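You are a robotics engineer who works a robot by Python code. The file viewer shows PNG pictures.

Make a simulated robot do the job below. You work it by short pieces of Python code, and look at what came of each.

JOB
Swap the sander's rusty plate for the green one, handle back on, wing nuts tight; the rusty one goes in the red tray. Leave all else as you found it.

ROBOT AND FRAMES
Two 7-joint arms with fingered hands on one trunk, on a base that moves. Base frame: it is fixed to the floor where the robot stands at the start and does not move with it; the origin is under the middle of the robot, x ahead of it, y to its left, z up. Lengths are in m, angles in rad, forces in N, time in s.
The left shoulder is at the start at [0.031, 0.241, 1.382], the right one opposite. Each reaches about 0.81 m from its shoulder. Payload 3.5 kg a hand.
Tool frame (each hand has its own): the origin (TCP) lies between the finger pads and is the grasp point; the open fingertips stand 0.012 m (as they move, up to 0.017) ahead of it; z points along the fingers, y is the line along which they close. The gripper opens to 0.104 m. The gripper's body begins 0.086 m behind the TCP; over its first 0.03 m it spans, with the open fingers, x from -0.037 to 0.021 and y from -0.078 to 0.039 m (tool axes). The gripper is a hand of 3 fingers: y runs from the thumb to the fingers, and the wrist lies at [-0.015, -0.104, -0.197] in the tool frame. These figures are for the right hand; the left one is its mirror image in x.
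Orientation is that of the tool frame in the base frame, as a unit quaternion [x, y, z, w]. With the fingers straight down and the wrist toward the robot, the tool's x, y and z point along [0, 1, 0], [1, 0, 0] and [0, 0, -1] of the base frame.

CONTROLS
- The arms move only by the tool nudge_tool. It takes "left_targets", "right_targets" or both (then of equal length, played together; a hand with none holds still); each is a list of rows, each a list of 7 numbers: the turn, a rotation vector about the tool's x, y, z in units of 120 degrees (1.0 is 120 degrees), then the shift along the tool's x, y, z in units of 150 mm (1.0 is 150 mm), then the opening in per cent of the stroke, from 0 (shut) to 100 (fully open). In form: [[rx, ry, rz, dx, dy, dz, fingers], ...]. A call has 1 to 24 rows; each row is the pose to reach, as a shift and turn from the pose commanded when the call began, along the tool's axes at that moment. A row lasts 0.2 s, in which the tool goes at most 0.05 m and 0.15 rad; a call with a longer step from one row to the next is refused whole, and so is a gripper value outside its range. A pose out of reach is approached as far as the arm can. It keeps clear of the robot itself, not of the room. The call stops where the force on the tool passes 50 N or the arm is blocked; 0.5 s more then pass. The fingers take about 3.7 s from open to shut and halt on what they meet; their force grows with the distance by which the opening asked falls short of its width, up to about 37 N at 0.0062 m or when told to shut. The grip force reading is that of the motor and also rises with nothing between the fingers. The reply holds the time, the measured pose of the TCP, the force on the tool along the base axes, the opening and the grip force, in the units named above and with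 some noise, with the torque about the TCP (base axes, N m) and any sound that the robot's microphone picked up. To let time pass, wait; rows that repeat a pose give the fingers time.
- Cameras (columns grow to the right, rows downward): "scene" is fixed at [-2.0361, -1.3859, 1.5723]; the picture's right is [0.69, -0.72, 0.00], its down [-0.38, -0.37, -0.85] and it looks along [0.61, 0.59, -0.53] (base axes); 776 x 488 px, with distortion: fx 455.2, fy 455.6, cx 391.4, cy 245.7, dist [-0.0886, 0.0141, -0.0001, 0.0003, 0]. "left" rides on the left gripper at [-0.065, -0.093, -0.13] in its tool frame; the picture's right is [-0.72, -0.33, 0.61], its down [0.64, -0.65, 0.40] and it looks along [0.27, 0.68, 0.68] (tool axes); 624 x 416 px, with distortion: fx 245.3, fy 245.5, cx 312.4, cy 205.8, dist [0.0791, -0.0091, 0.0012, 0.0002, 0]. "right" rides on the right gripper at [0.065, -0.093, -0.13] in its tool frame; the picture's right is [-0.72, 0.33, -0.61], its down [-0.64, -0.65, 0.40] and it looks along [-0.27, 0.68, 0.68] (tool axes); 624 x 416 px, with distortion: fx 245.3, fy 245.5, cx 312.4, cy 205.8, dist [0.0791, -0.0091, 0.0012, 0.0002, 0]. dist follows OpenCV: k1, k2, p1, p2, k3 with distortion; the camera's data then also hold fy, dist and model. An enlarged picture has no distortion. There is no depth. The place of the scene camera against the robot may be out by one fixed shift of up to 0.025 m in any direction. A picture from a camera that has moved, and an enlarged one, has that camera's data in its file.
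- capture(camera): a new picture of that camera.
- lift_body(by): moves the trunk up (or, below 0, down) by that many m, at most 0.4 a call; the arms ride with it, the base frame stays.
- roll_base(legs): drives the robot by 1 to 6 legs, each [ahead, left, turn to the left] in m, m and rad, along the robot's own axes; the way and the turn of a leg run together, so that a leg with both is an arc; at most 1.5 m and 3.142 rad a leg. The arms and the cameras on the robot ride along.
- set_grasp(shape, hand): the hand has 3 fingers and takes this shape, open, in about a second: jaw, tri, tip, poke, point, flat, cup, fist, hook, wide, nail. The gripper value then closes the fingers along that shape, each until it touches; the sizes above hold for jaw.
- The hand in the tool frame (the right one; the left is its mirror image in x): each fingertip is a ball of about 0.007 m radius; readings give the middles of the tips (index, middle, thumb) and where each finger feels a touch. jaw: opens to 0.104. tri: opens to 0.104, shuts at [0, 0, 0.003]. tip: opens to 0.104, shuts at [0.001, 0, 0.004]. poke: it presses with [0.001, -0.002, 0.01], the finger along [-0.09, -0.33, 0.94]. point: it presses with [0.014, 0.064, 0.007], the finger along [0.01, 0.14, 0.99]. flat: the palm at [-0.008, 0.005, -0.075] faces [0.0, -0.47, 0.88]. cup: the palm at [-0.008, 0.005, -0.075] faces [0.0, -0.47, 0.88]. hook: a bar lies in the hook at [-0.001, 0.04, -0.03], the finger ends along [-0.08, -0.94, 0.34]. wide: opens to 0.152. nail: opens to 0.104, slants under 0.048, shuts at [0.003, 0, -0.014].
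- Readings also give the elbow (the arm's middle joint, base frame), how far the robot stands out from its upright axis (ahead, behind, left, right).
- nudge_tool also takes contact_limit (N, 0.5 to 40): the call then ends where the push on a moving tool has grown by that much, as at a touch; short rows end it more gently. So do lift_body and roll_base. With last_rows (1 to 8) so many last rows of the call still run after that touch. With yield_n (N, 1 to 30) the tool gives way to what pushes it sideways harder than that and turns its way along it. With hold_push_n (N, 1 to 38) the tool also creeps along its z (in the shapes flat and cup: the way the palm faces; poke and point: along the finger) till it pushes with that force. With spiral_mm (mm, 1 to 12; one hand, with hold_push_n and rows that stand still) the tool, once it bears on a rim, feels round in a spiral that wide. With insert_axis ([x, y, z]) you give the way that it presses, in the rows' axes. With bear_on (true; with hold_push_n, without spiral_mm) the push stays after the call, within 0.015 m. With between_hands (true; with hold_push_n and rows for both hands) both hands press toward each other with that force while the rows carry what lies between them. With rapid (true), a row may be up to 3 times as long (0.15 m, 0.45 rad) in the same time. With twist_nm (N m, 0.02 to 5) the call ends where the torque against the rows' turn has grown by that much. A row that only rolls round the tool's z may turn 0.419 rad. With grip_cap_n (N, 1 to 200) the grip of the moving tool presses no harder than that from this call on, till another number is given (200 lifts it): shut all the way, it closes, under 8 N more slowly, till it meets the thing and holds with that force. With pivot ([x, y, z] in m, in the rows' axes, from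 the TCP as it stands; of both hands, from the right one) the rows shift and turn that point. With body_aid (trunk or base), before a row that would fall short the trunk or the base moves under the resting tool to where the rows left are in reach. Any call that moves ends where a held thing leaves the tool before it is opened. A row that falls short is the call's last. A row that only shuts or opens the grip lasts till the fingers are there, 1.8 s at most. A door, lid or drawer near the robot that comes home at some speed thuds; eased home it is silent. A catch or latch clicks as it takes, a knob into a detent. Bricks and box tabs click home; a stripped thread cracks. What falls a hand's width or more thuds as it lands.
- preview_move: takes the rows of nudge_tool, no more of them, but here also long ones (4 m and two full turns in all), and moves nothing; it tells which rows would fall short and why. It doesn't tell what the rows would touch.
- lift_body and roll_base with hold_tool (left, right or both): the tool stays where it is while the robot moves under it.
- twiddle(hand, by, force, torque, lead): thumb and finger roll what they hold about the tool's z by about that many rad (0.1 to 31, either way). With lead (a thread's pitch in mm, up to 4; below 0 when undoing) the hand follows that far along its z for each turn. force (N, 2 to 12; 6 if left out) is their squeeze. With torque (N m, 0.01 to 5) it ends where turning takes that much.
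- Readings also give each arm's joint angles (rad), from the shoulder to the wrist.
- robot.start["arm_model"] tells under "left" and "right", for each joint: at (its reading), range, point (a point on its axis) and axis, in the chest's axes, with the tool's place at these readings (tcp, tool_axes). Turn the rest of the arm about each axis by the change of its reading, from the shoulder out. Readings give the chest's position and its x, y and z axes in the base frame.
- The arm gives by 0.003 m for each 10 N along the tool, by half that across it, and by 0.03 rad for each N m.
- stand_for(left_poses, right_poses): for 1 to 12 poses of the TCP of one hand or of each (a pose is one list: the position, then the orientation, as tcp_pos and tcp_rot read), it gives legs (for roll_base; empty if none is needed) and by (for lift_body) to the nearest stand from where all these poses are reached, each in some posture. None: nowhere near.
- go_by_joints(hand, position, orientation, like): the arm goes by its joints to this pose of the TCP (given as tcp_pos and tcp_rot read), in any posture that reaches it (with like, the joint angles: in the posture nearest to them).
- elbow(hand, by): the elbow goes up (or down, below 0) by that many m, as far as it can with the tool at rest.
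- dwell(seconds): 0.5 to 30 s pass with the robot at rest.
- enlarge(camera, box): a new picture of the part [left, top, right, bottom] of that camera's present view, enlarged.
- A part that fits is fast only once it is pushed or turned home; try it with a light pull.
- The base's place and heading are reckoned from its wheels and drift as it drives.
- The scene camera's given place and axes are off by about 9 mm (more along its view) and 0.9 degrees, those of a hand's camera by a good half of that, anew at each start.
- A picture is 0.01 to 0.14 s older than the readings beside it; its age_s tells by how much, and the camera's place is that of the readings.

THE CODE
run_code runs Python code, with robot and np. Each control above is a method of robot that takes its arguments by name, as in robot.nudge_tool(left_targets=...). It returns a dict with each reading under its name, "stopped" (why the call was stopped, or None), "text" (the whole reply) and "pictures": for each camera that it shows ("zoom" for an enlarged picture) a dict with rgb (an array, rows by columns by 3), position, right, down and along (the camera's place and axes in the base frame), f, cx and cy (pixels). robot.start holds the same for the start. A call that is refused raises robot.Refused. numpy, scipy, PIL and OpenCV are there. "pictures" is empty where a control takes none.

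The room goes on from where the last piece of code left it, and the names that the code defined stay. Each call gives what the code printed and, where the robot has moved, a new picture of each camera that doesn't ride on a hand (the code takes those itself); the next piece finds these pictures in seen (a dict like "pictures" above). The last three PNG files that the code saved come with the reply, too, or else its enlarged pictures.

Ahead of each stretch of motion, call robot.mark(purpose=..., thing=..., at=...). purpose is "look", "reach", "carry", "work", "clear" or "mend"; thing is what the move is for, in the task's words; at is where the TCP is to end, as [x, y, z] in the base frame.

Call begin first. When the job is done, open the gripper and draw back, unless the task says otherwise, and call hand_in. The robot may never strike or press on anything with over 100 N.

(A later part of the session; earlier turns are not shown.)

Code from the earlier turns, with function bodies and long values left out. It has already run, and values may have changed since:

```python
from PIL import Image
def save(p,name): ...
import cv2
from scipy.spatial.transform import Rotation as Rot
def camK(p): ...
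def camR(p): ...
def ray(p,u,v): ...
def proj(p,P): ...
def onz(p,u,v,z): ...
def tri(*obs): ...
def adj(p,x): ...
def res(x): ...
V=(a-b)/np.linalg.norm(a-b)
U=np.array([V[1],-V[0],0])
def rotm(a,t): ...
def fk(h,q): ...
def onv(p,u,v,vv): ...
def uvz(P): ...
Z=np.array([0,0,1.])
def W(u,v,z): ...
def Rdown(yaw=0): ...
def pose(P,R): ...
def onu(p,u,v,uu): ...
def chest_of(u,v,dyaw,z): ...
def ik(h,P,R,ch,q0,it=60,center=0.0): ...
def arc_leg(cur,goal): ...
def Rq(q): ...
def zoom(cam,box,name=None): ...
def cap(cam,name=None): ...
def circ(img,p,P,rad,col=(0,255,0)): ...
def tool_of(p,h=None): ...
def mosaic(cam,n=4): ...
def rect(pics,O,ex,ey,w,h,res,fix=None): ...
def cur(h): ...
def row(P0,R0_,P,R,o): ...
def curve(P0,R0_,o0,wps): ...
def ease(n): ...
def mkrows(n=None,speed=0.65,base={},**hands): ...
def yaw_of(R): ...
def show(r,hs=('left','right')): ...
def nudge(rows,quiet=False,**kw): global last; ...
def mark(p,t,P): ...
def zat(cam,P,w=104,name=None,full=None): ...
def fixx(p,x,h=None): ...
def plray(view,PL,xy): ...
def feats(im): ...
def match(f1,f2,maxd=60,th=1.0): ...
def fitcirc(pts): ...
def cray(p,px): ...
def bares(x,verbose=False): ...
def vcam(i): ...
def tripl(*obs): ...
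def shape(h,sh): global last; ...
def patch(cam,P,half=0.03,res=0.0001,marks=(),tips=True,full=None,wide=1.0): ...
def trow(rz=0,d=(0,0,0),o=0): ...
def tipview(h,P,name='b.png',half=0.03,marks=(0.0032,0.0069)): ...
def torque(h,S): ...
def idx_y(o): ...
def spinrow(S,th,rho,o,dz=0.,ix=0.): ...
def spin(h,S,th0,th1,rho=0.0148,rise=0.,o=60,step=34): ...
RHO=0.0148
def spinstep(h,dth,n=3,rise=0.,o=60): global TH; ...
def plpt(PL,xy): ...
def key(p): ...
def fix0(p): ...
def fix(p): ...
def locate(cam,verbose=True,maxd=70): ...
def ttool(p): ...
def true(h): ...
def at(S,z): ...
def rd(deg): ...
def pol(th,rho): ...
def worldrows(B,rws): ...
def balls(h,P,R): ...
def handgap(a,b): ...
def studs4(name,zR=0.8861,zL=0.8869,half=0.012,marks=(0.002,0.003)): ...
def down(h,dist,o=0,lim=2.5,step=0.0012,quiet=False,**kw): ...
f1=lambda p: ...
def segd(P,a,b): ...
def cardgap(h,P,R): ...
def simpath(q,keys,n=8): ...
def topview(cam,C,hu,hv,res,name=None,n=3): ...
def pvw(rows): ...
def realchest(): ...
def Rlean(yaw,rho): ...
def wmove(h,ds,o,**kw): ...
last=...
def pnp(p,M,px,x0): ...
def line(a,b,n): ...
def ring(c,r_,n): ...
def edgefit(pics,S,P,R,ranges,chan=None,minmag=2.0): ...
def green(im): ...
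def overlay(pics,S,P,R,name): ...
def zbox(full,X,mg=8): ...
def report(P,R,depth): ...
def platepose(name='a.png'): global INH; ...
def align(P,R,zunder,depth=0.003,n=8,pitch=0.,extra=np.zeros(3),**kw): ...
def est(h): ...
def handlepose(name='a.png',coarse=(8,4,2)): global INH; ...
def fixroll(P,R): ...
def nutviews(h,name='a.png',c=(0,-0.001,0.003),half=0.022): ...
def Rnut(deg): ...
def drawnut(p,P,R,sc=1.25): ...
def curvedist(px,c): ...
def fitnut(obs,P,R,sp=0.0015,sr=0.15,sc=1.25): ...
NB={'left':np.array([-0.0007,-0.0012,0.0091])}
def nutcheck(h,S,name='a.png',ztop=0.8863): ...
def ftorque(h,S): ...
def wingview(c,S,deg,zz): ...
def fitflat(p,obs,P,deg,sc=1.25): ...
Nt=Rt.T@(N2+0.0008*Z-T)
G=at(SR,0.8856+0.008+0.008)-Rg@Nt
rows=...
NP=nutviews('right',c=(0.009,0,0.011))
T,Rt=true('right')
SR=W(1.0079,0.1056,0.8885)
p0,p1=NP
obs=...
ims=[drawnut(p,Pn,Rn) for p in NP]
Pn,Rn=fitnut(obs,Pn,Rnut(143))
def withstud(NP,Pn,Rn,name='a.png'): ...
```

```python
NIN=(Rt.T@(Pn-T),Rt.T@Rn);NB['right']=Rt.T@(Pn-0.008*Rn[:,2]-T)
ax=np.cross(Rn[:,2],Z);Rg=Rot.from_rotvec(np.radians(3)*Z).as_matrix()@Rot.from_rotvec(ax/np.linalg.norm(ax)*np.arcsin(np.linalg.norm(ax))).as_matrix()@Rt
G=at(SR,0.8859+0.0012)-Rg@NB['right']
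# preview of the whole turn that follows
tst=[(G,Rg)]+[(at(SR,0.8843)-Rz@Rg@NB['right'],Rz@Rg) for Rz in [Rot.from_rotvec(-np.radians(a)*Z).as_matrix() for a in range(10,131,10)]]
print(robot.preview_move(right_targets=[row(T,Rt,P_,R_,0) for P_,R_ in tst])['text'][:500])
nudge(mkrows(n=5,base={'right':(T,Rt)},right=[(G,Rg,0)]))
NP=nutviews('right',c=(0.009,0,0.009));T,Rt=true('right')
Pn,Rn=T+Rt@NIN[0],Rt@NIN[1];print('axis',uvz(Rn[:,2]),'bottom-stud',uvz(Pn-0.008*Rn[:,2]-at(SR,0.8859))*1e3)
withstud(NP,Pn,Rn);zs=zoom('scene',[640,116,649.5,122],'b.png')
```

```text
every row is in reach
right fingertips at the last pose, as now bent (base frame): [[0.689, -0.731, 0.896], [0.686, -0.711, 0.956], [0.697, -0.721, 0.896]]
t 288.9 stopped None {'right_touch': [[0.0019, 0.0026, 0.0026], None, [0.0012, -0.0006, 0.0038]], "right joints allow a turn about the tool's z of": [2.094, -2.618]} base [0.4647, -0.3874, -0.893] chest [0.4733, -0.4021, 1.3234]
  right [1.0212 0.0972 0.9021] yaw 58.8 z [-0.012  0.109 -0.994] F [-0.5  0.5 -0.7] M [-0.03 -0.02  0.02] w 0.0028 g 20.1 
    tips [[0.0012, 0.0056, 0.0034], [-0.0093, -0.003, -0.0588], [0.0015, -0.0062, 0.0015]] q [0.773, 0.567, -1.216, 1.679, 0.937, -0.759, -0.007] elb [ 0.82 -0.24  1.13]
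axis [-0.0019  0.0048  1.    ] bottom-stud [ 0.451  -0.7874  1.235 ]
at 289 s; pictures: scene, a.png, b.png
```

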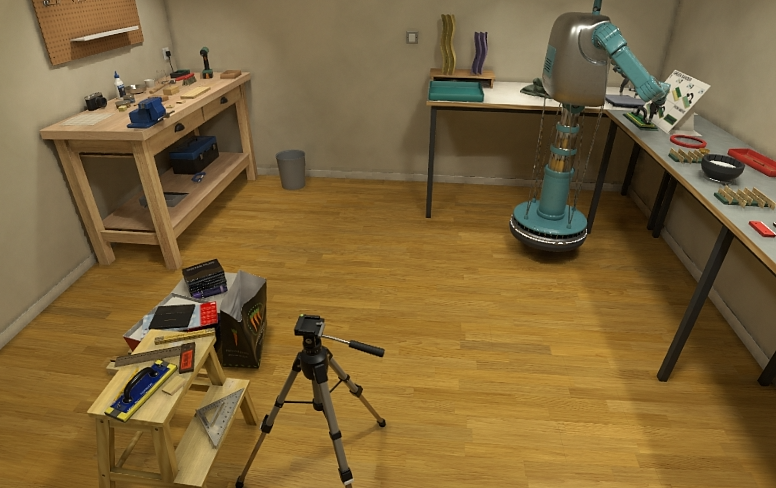

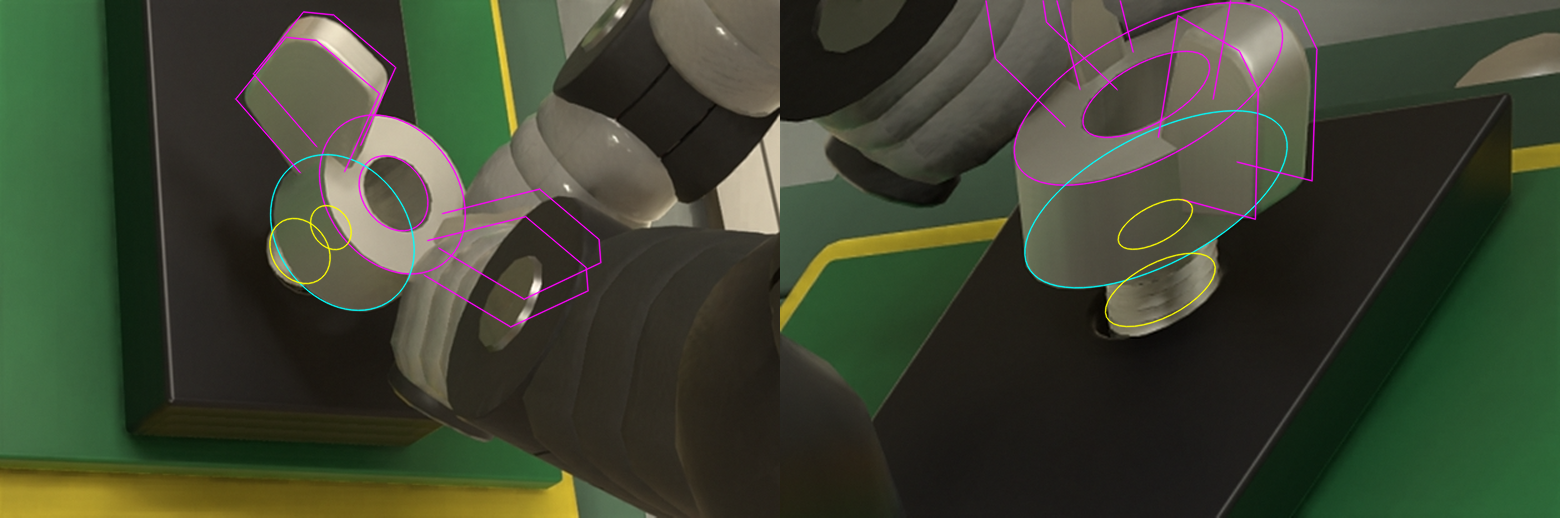

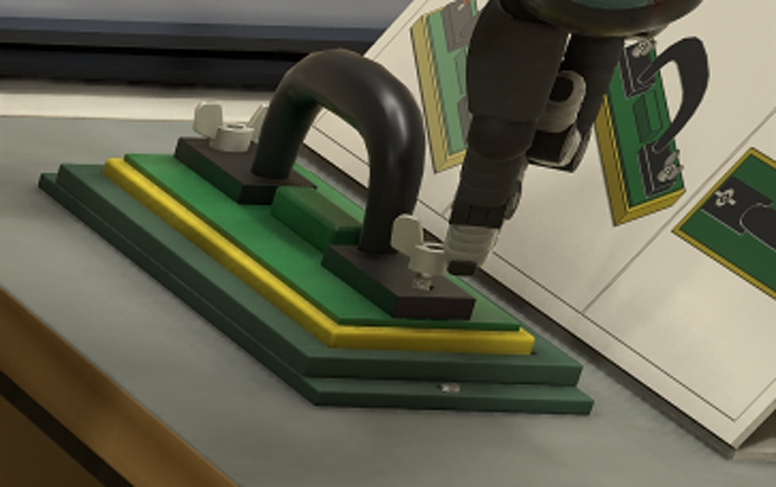

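```python
d=-0.00045*U+0.0007*V
wmove('right',[d*min(1,k/2)-0.0005*k*Z for k in range(1,10)],0,contact_limit=2.0)
def rcheck():
    global NP,T,Rt,Pn,Rn
    NP=nutviews('right',c=(0.009,0,0.009));T,Rt=true('right')
    Pn,Rn=T+Rt@NIN[0],Rt@NIN[1];print('axis',uvz(Rn[:,2]),'wing',np.degrees(np.arctan2(Rn[:,0]@V,Rn[:,0]@U)),'bottom-stud',uvz(Pn-0.008*Rn[:,2]-at(SR,0.8859))*1e3)
    withstud(NP,Pn,Rn);zoom('scene',[640,116,649.5,122],'b.png')
rcheck()
```

```text
t 290.5 stopped stopped in row 6 (right hand): the force on the tool changed by as much as was asked; the commanded pose now lies on the row's line, as far along as the tool got {'right_touch': [[0.0024, 0.0022, 0.0023], None, [0.0009, -0.0019, 0.0034]], "right joints allow a turn about the tool's z of": [2.094, -2.618], 'stopped in row 6 (right hand)': "the force on the tool changed by as much as was asked; the commanded pose now lies on the row's line, as far along as the tool got"} base [0.4647, -0.3874, -0.893] chest [0.4733, -0.4022, 1.3234]
  right [1.0198 0.0982 0.899 ] yaw 58.6 z [-0.012  0.109 -0.994] F [ 1.  -0.  -1.3] M [-0.   -0.04 -0.02] w 0.0024 g 20.0 
    tips [[0.0012, 0.0056, 0.0034], [-0.0093, -0.003, -0.0588], [0.0015, -0.0062, 0.0015]] q [0.77, 0.564, -1.216, 1.676, 0.93, -0.754, -0.007] elb [ 0.82 -0.25  1.13]
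axis [-0.0018  0.0045  1.    ] wing 145.1337913496093 bottom-stud [-0.4858 -0.0374 -1.2056]
at 291 s; pictures: scene, a.png, b.png
```

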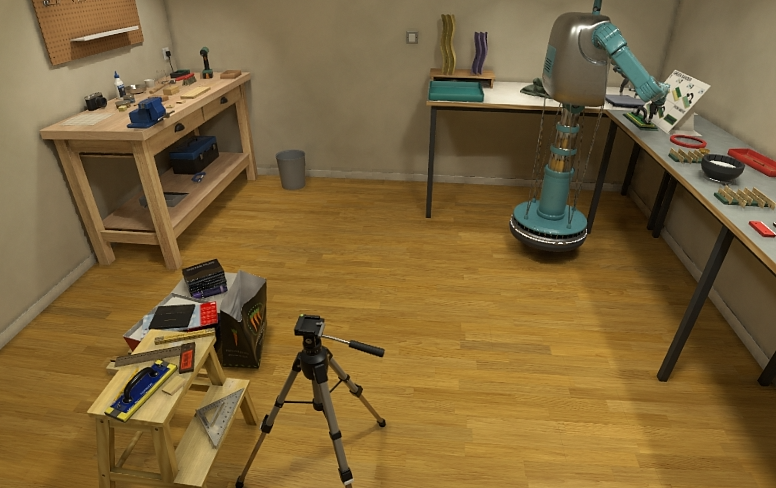

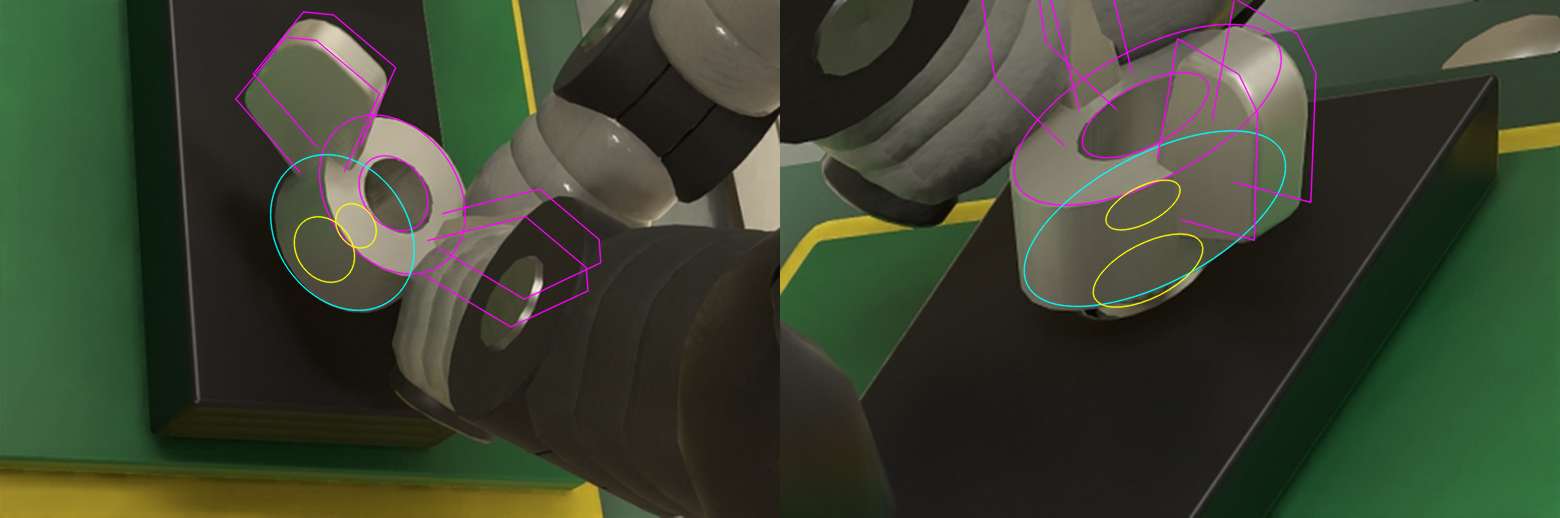

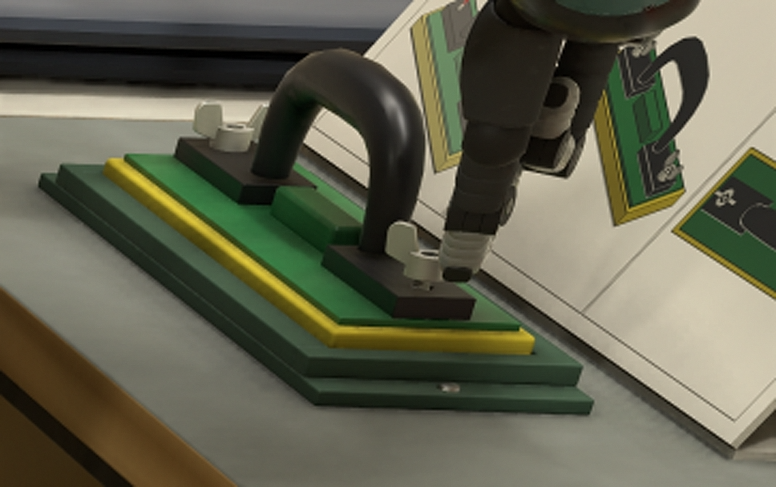

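```python
axl=Rt.T@(-Z);pv=NB['right']+Rt.T@(0.0002*U)
Rz=Rot.from_rotvec(-np.radians(95)*Z).as_matrix()
mark('work','right wing nut',at(SR,0.8843)-Rz@Rt@NB['right'])
angs=[4]+list(np.linspace(4,92,12)[1:])+[95]
rows={'right_targets':[[float(x) for x in axl*a/120]+[0.,0.,0.,0.] for a in angs]}
print(handgap(est('left'),(T,Rz@Rt)))
nudge(rows,pivot=[float(x) for x in pv],hold_push_n=1.5,twist_nm=0.3)
rcheck()
```

```text
0.12392773304031623
t 293.6 stopped None {'right_touch': [[0.0006, 0.0024, 0.003], None, [0.0007, 0.0006, 0.0028]], "right joints allow a turn about the tool's z of": [0.0, -4.887]} base [0.4646, -0.3874, -0.893] chest [0.4731, -0.4022, 1.3235]
  right [1.0025 0.0966 0.8976] yaw -36.4 z [ 0.112  0.003 -0.994] F [ 1.8 -0.8  3.5] M [-0.01 -0.02  0.01] w 0.003 g 20.6 
    tips [[0.0012, 0.0056, 0.0034], [-0.0093, -0.003, -0.0588], [0.0011, -0.0053, 0.0019]] q [0.29, -0.044, -0.885, 1.663, -0.585, -1.721, 1.431] elb [ 0.72 -0.08  1.04]
axis [ 0.005  -0.0048  1.    ] wing 49.93306896070524 bottom-stud [ 1.4001  0.1104 -2.0983]
at 294 s; pictures: scene, a.png, b.png
```

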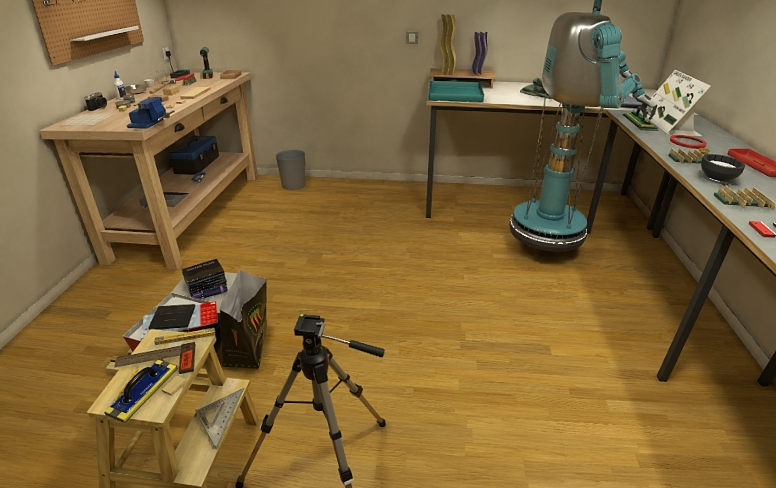

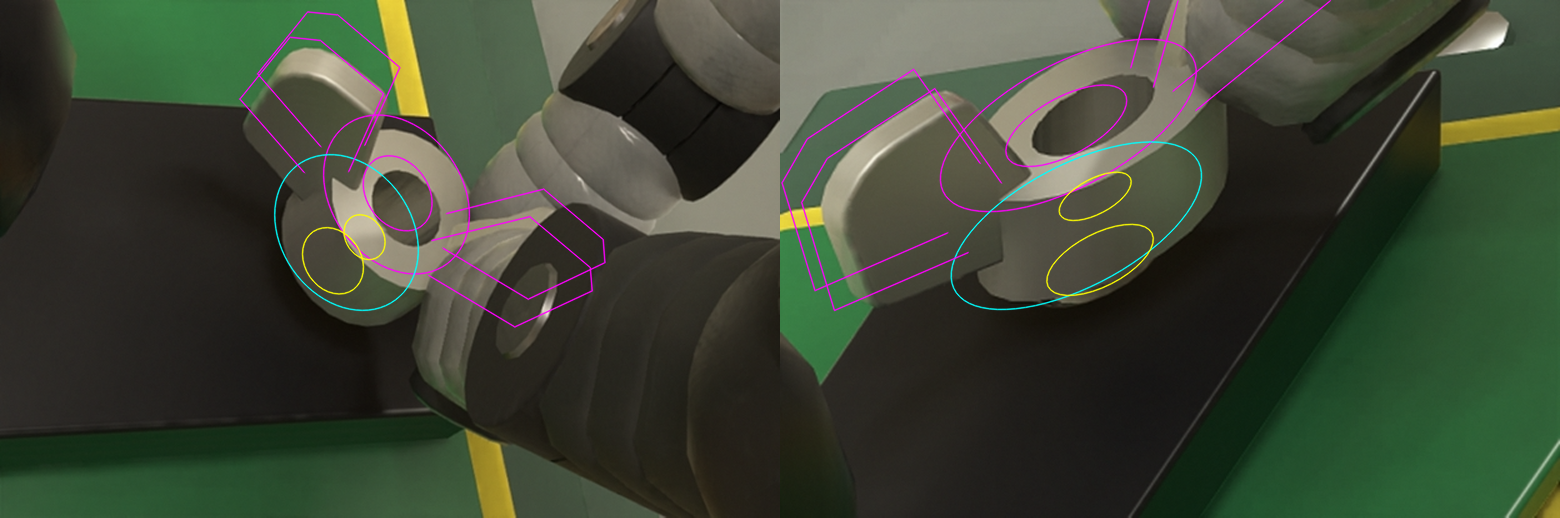

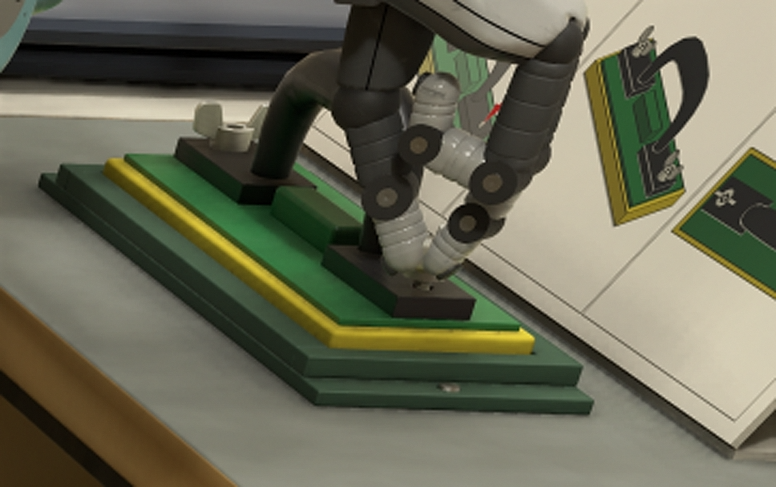

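```python
d=-0.001*U+0.002*Z
wmove('right',[0.5*d,d,d],0)
print(uvz(last['right_mean force']) if 'right_mean force' in last else None)
rcheck();withstud(NP,at(SR,0.8922),Rnut(49),'c.png')
```

```text
t 294.3 stopped None {'right_touch': [[0.0014, 0.0032, 0.0026], None, [0.001, -0.0005, 0.0022]], "right joints allow a turn about the tool's z of": [0.175, -4.887]} base [0.4647, -0.3874, -0.893] chest [0.4734, -0.4035, 1.3241]
  right [1.0019 0.0966 0.898 ] yaw -36.4 z [ 0.114  0.002 -0.993] F [ 4.7 -0.6 -0.7] M [-0.02 -0.01  0.02] w 0.003 g 20.0 
    tips [[0.0012, 0.0056, 0.0034], [-0.0093, -0.003, -0.0588], [0.0011, -0.0053, 0.0019]] q [0.318, -0.017, -0.923, 1.67, -0.548, -1.747, 1.466] elb [ 0.73 -0.08  1.04]
None
axis [ 0.0031 -0.004   1.    ] wing 49.95040979889321 bottom-stud [ 0.8132  0.059  -1.6652]
at 294 s; pictures: scene, a.png, b.png, c.png
```

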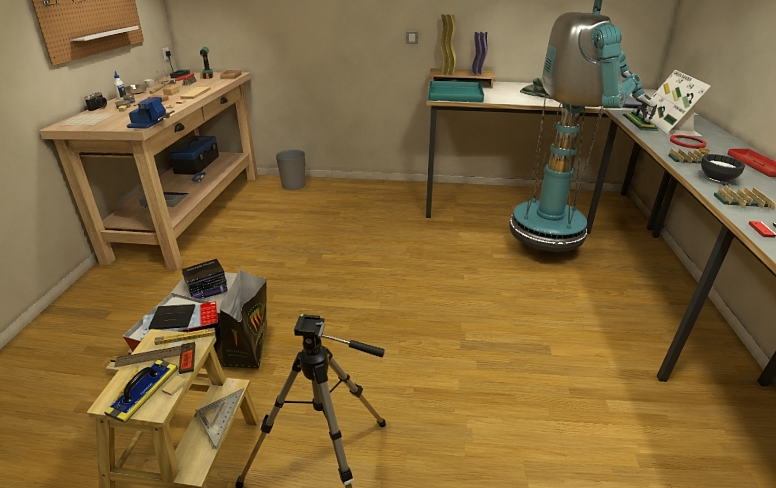

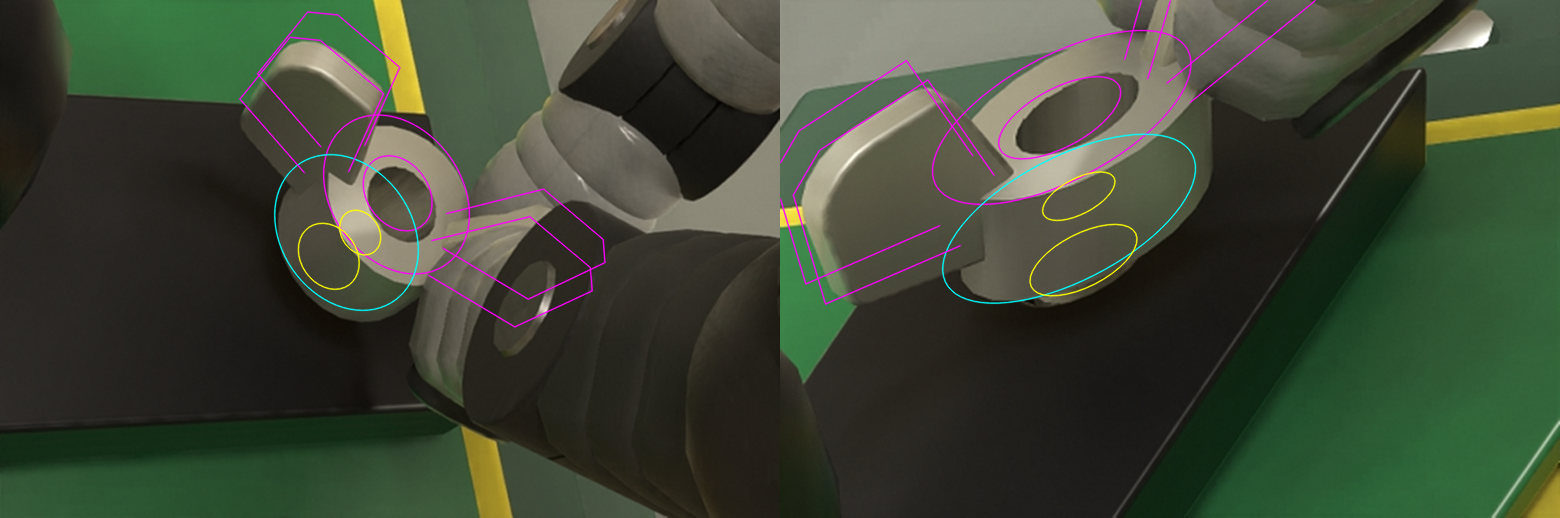

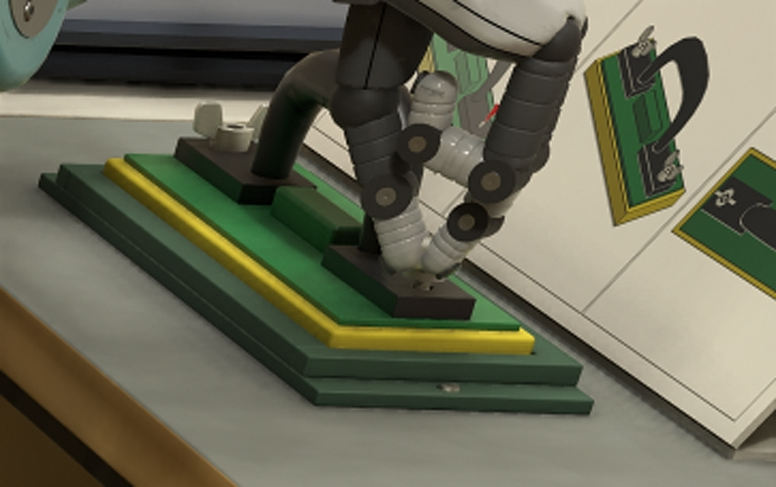

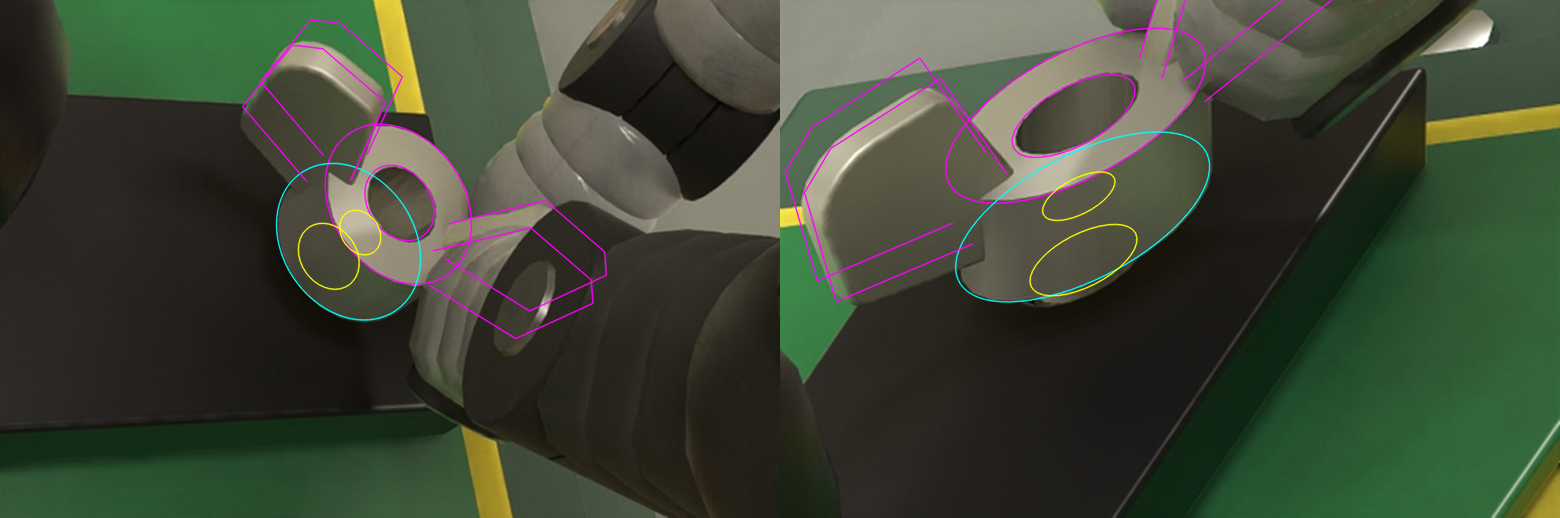

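```python
d=0.0008*U+0.0016*Z
wmove('right',[0.5*d,d],0)
rcheck();withstud(NP,at(SR,0.8922),Rnut(52),'a.png')
```

```text
t 295.0 stopped None {'right_touch': [[0.0008, 0.0034, 0.0031], None, [0.0008, -0.0006, 0.0015]], "right joints allow a turn about the tool's z of": [0.175, -4.887]} base [0.4647, -0.3874, -0.893] chest [0.4738, -0.4021, 1.3261]
  right [1.0014 0.0971 0.899 ] yaw -36.4 z [ 0.111  0.001 -0.994] F [ 3.  -0.  -2.9] M [-0.01  0.02 -0.01] w 0.003 g 19.7 
    tips [[0.0012, 0.0056, 0.0034], [-0.0093, -0.003, -0.0588], [0.0011, -0.0053, 0.0019]] q [0.328, -0.012, -0.935, 1.667, -0.532, -1.756, 1.478] elb [ 0.73 -0.08  1.04]
axis [ 0.0051 -0.0026  1.    ] wing 49.877775038908005 bottom-stud [ 0.7351  0.0599 -1.4723]
at 295 s; pictures: scene, b.png, a.png
```

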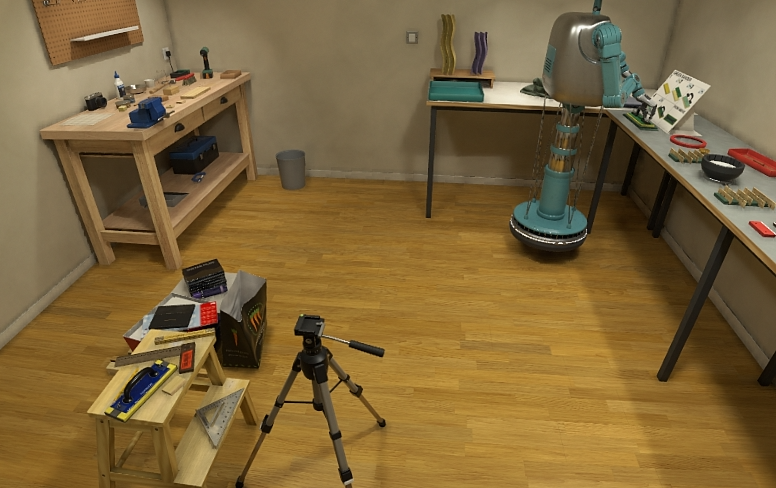

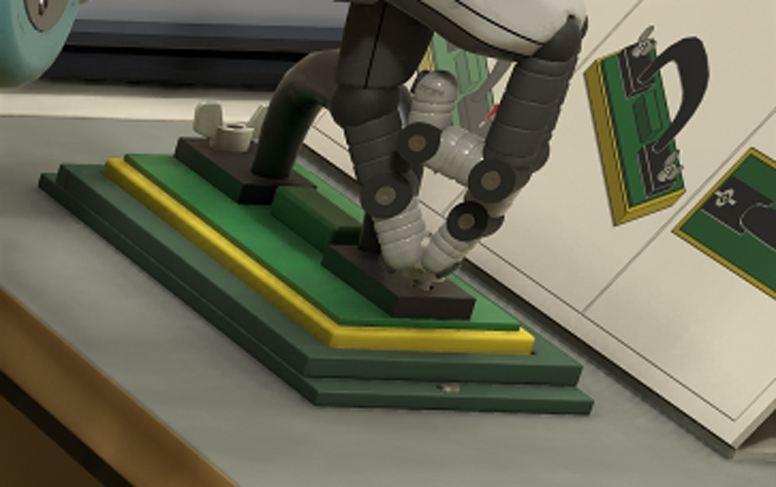

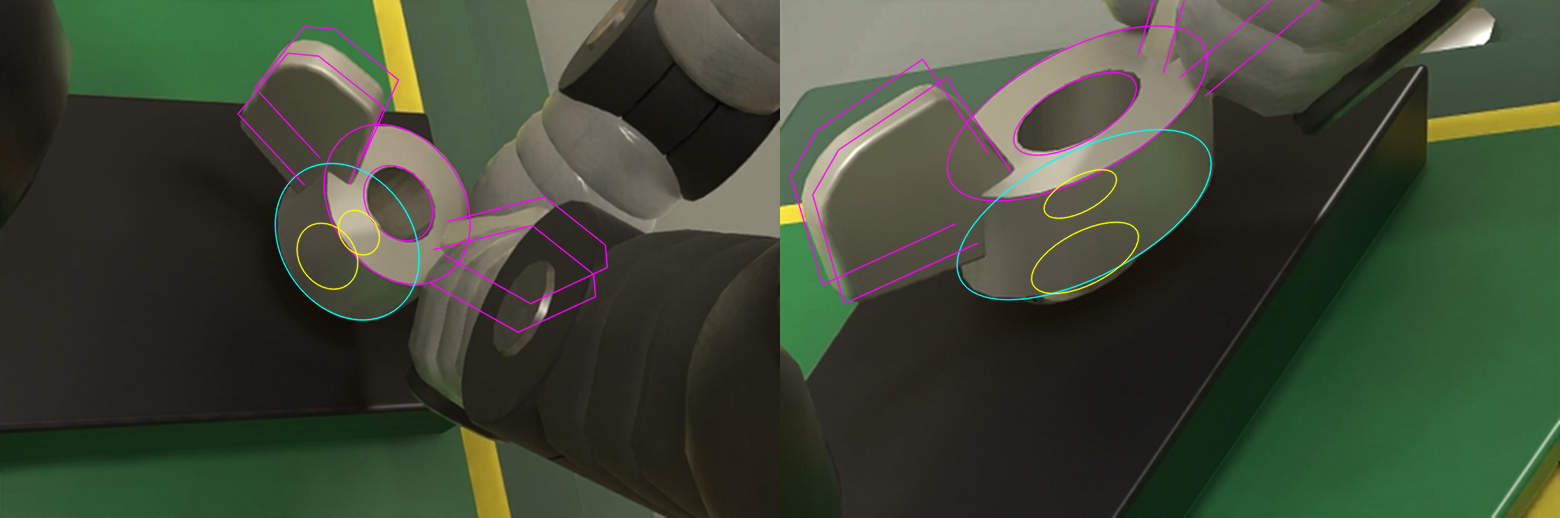

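```python
from scipy.spatial.transform import Slerp
Rg=rd(0);sl=Slerp([0,1],Rot.from_matrix([Rt,Rg]))
T0=T+0.001*Z-0.0005*U
TH=282.
I0=T0+Rt@np.array([0,0.0085,0]);I1=at(SR,0.898)+pol(TH,RHO)
rr=[]
for k in range(1,15):
    o=min(60,3+5.5*k);s=np.clip((k-2)/12,0,1);s2=s*s*(3-2*s)
    R_=sl([s2]).as_matrix()[0];y=0.0085+s*(0.0388-0.0085)
    P_=I0+min(1,1.5*s)*(I1-I0)-R_@np.array([0,y,0]);rr.append(row(T0,Rt,P_,R_,o))
mark('work','right wing nut',P_)
rows={'right_targets':rr};print(pvw(rows));nudge(rows)
locate('left',False);T,Rt=true('right');tip=T+Rt@np.array(last['right_fingertips'][0]);print(uvz(T),uvz(T-P_),uvz(tip-SR))
a=wingview('right',SR,52,0.8922);b=wingview('left',SR,52,0.8922)
Image.fromarray(np.hstack([cv2.resize(a,(780,518)),cv2.resize(b,(780,518))])).save('a.png');zs=zoom('scene',[640,116,649.5,122],'b.png')
```

```text
every row is in reach
t 299.6 stopped None {'right_touch': [[0.0064, 0.0352, 0.0054], None, None], "right joints allow a turn about the tool's z of": [0.698, -4.189]} base [0.4647, -0.3874, -0.893] chest [0.4734, -0.4017, 1.3265]
  right [0.9727 0.0926 0.8994] yaw 0.1 z [ 0.001  0.002 -1.   ] F [-0.1 -0.2  0.2] M [ 0.01 -0.02 -0.02] w 0.0616 g 0.0 
    tips [[-0.0001, 0.038, 0.0044], [-0.0091, -0.0038, -0.0476], [-0.0008, -0.039, 0.0032]] q [0.342, 0.255, -0.988, 1.927, -0.168, -1.532, 1.026] elb [ 0.74 -0.16  1.04]
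[0.9713 0.0922 0.8982] [-0.0009  0.0011  0.0002] [ 0.0014 -0.0133  0.0053]
at 300 s; pictures: scene, a.png, b.png
```

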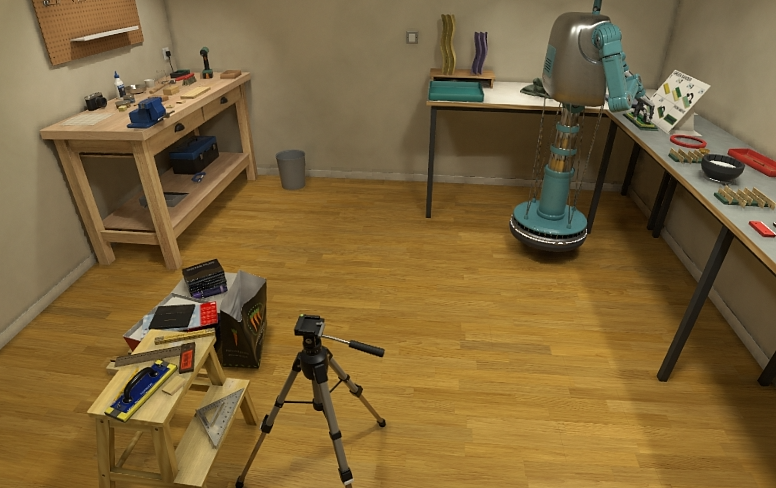

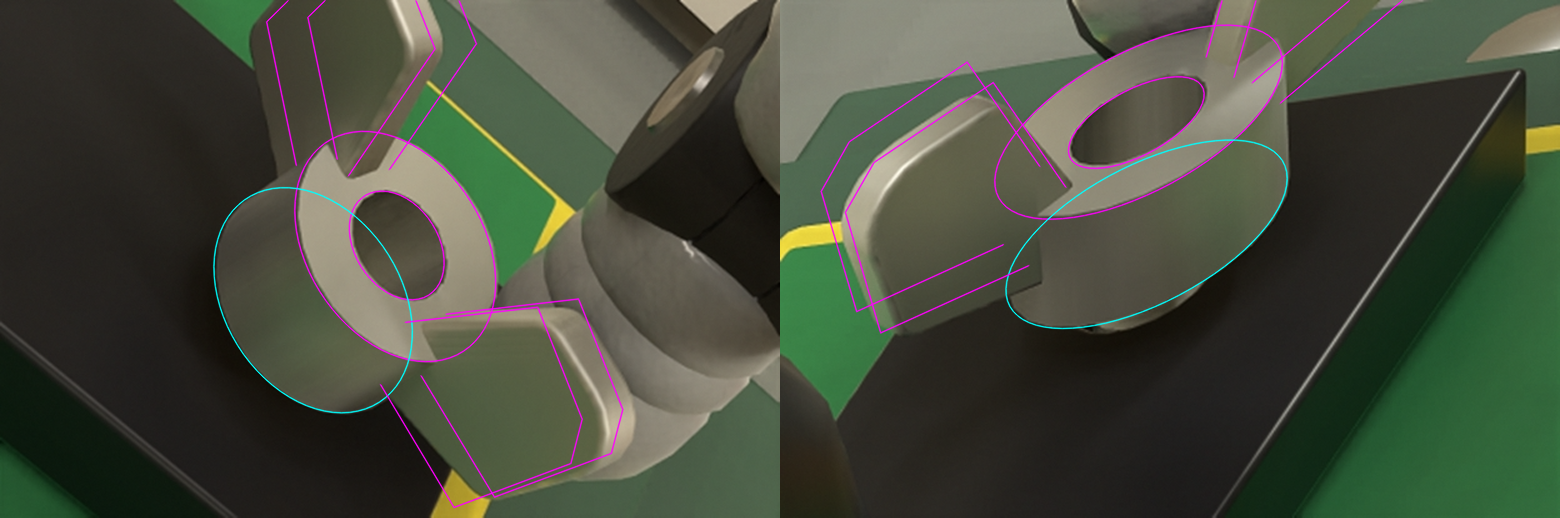

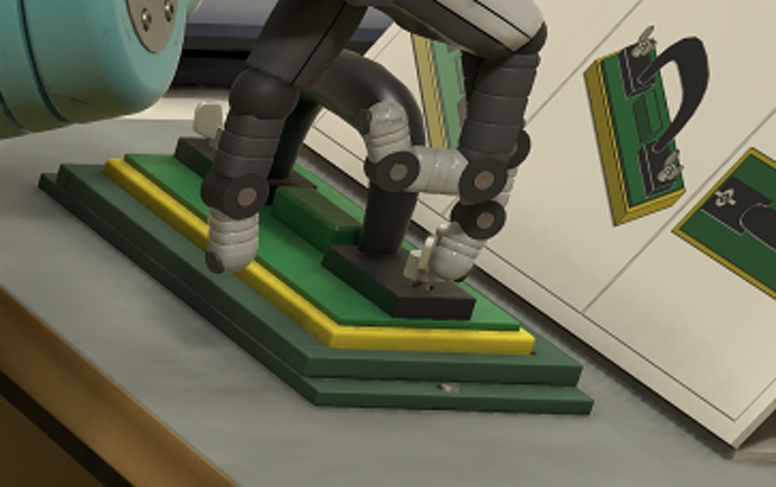

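```python
def spin2(h,dth,n,off=np.zeros(3),o=60,**kw):
    global TH
    f=lambda t:np.array([RHO*np.sin(np.radians(t)),RHO*np.cos(np.radians(t)),0]);ot=np.array([off@V,off@U,-off@Z])
    nudge({h+'_targets':[trow(0,f(TH+dth*k)-f(TH)+ot*np.array([min(1,k*n/2),min(1,k*n/2),k]),o) for k in np.linspace(0,1,n+1)[1:]]},**kw);TH+=dth
def spincheck(wing,zz):
    global T,Rt
    locate('left',False);T,Rt=true('right');tip=T+Rt@np.array(last['right_fingertips'][0]);print('TH',TH%360,'tcp',uvz(T),'err',uvz(T+Rt@np.array([0,0.0388,0])-SR-pol(TH,RHO))[:2],'tip',uvz(tip-SR),'torque',ftorque('right',SR))
    a=wingview('right',SR,wing,zz);b=wingview('left',SR,wing,zz)
    Image.fromarray(np.hstack([cv2.resize(a,(780,518)),cv2.resize(b,(780,518))])).save('a.png');zoom('scene',[640,116,649.5,122],'b.png')
spin2('right',-720,24,0.0009*U-0.001*V-0.0016*Z)
spincheck(62,0.8902)
```

```text
t 304.9 stopped None {'right_touch': [[-0.0004, 0.0369, 0.0039], None, None], "right joints allow a turn about the tool's z of": [0.698, -4.189]} base [0.4647, -0.3874, -0.893] chest [0.4739, -0.4019, 1.3258]
  right [0.9755 0.0922 0.8972] yaw 0.2 z [ 0.001  0.002 -1.   ] F [ 0.9  1.7 -0.1] M [0.01 0.01 0.05] w 0.0656 g 0.1 
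    tips [[-0.001, 0.0424, 0.0043], [-0.0091, -0.0038, -0.0476], [-0.0008, -0.039, 0.0032]] q [0.346, 0.258, -0.986, 1.923, -0.164, -1.527, 1.026] elb [ 0.74 -0.16  1.04]
TH 282.0 tcp [0.9732 0.0911 0.8971] err [0.001  0.0001] tip [ 0.0077 -0.0154  0.0042] torque (0.01574377907182843, 0.013783876939175753)
at 306 s; pictures: scene, a.png, b.png
```

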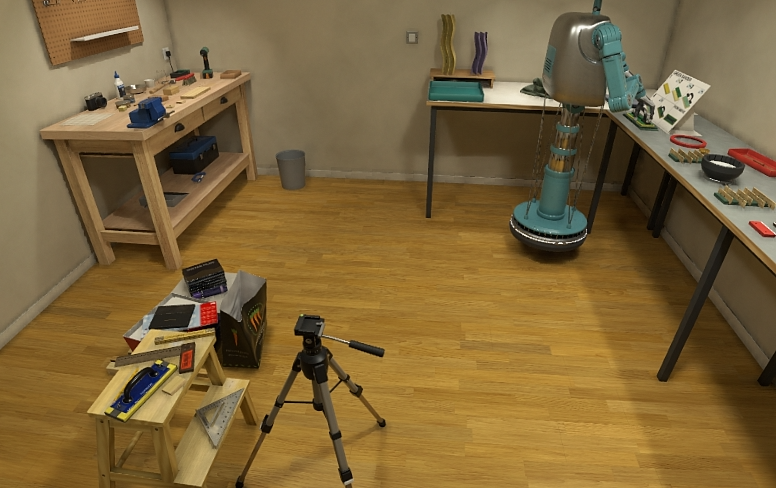

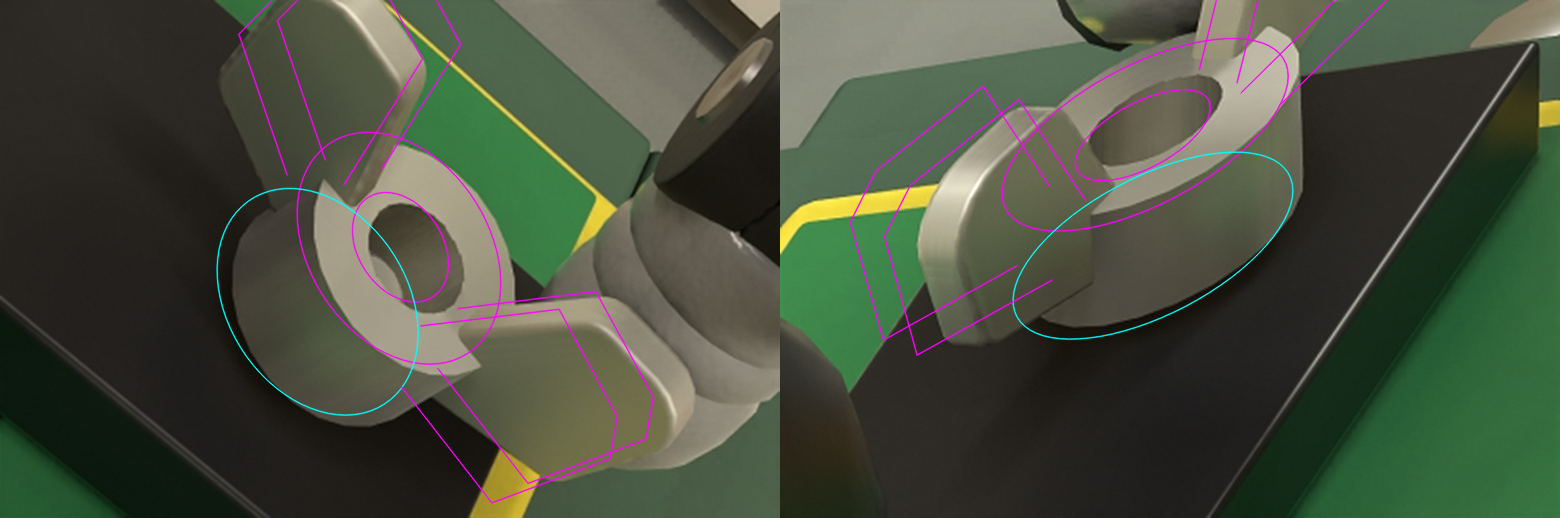

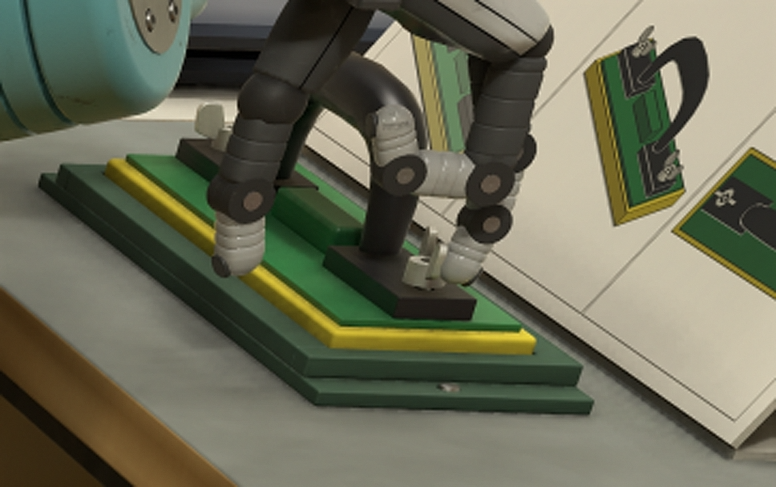

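```python
def wpics(S,zz):
    C=at(S,zz);return [zbox(locate(c,False),[C+0.02*d for d in(U,-U,V,-V,0.6*Z,-0.6*Z)],1) for c in('right','left')]
p0,p1=wpics(SR,0.8902)
obs=[(p0,'bore',[(368,245),(378,212),(400,203),(435,215),(462,260),(458,298),(430,313),(395,295)]),(p0,'top',[(314,225),(330,290),(370,345),(420,372),(460,372),(514,285),(495,215),(440,160)]),(p0,'bot',[(233,285),(250,350),(300,408),(360,426),(255,222)]),
(p1,'bore',[(306,140),(320,112),(360,85),(410,75),(441,88),(425,125),(380,157),(335,167)]),(p1,'bot',[(270,320),(310,326),(380,312),(450,272),(505,218)])]
Pn,Rn=fitnut(obs,at(SR,0.8902),Rnut(73),sr=0.02);print(uvz(Pn),uvz(Rn[:,2]))
Image.fromarray(np.hstack([drawnut(p,Pn,Rn) for p in(p0,p1)])).save('a.png')
```

```text
rms 1.02
[1.008  0.1045 0.8902] [-0.007   0.0116  0.9999]
at 306 s; pictures: a.png
```

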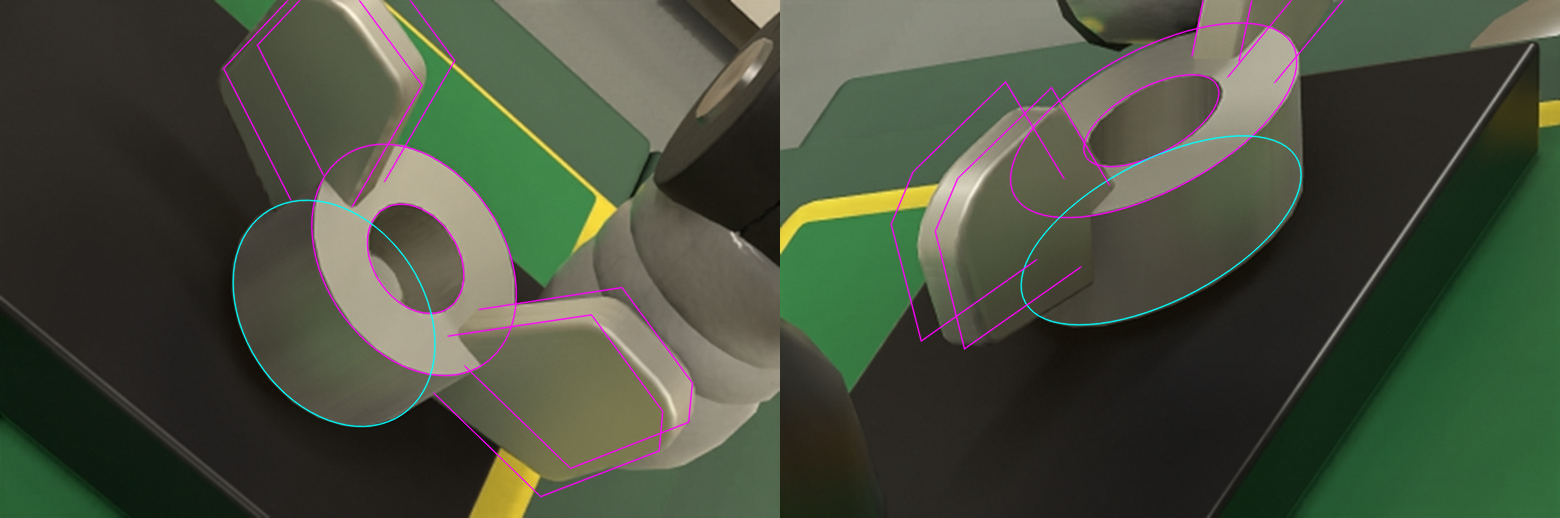

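```python
SR=W(1.0080,0.1050,0.8885)
spin2('right',-520,17,-0.0009*U-0.0006*V-0.0016*Z)
spincheck(95,0.8888)
```

```text
t 309.8 stopped None {'right_touch': [[0.0027, 0.0432, -0.0038], None, None], "right joints allow a turn about the tool's z of": [0.524, -4.189]} base [0.4647, -0.3873, -0.893] chest [0.4734, -0.4023, 1.3239]
  right [0.9618 0.1169 0.8957] yaw 0.1 z [-0.001 -0.004 -1.   ] F [-2.4 -0.7  0.1] M [-0.01 -0.01 -0.07] w 0.0573 g 0.0 
    tips [[0.0011, 0.0331, 0.0042], [-0.0091, -0.0038, -0.0476], [-0.0008, -0.039, 0.0032]] q [0.332, 0.187, -1.025, 1.888, -0.223, -1.555, 1.044] elb [ 0.73 -0.14  1.04]
TH 122.0 tcp [0.96   0.1172 0.8948] err [-0.0013 -0.0001] tip [-0.0149  0.0135  0.002 ] torque (0.03932703490922834, 0.015807051902933716)
at 310 s; pictures: scene, a.png, b.png
```

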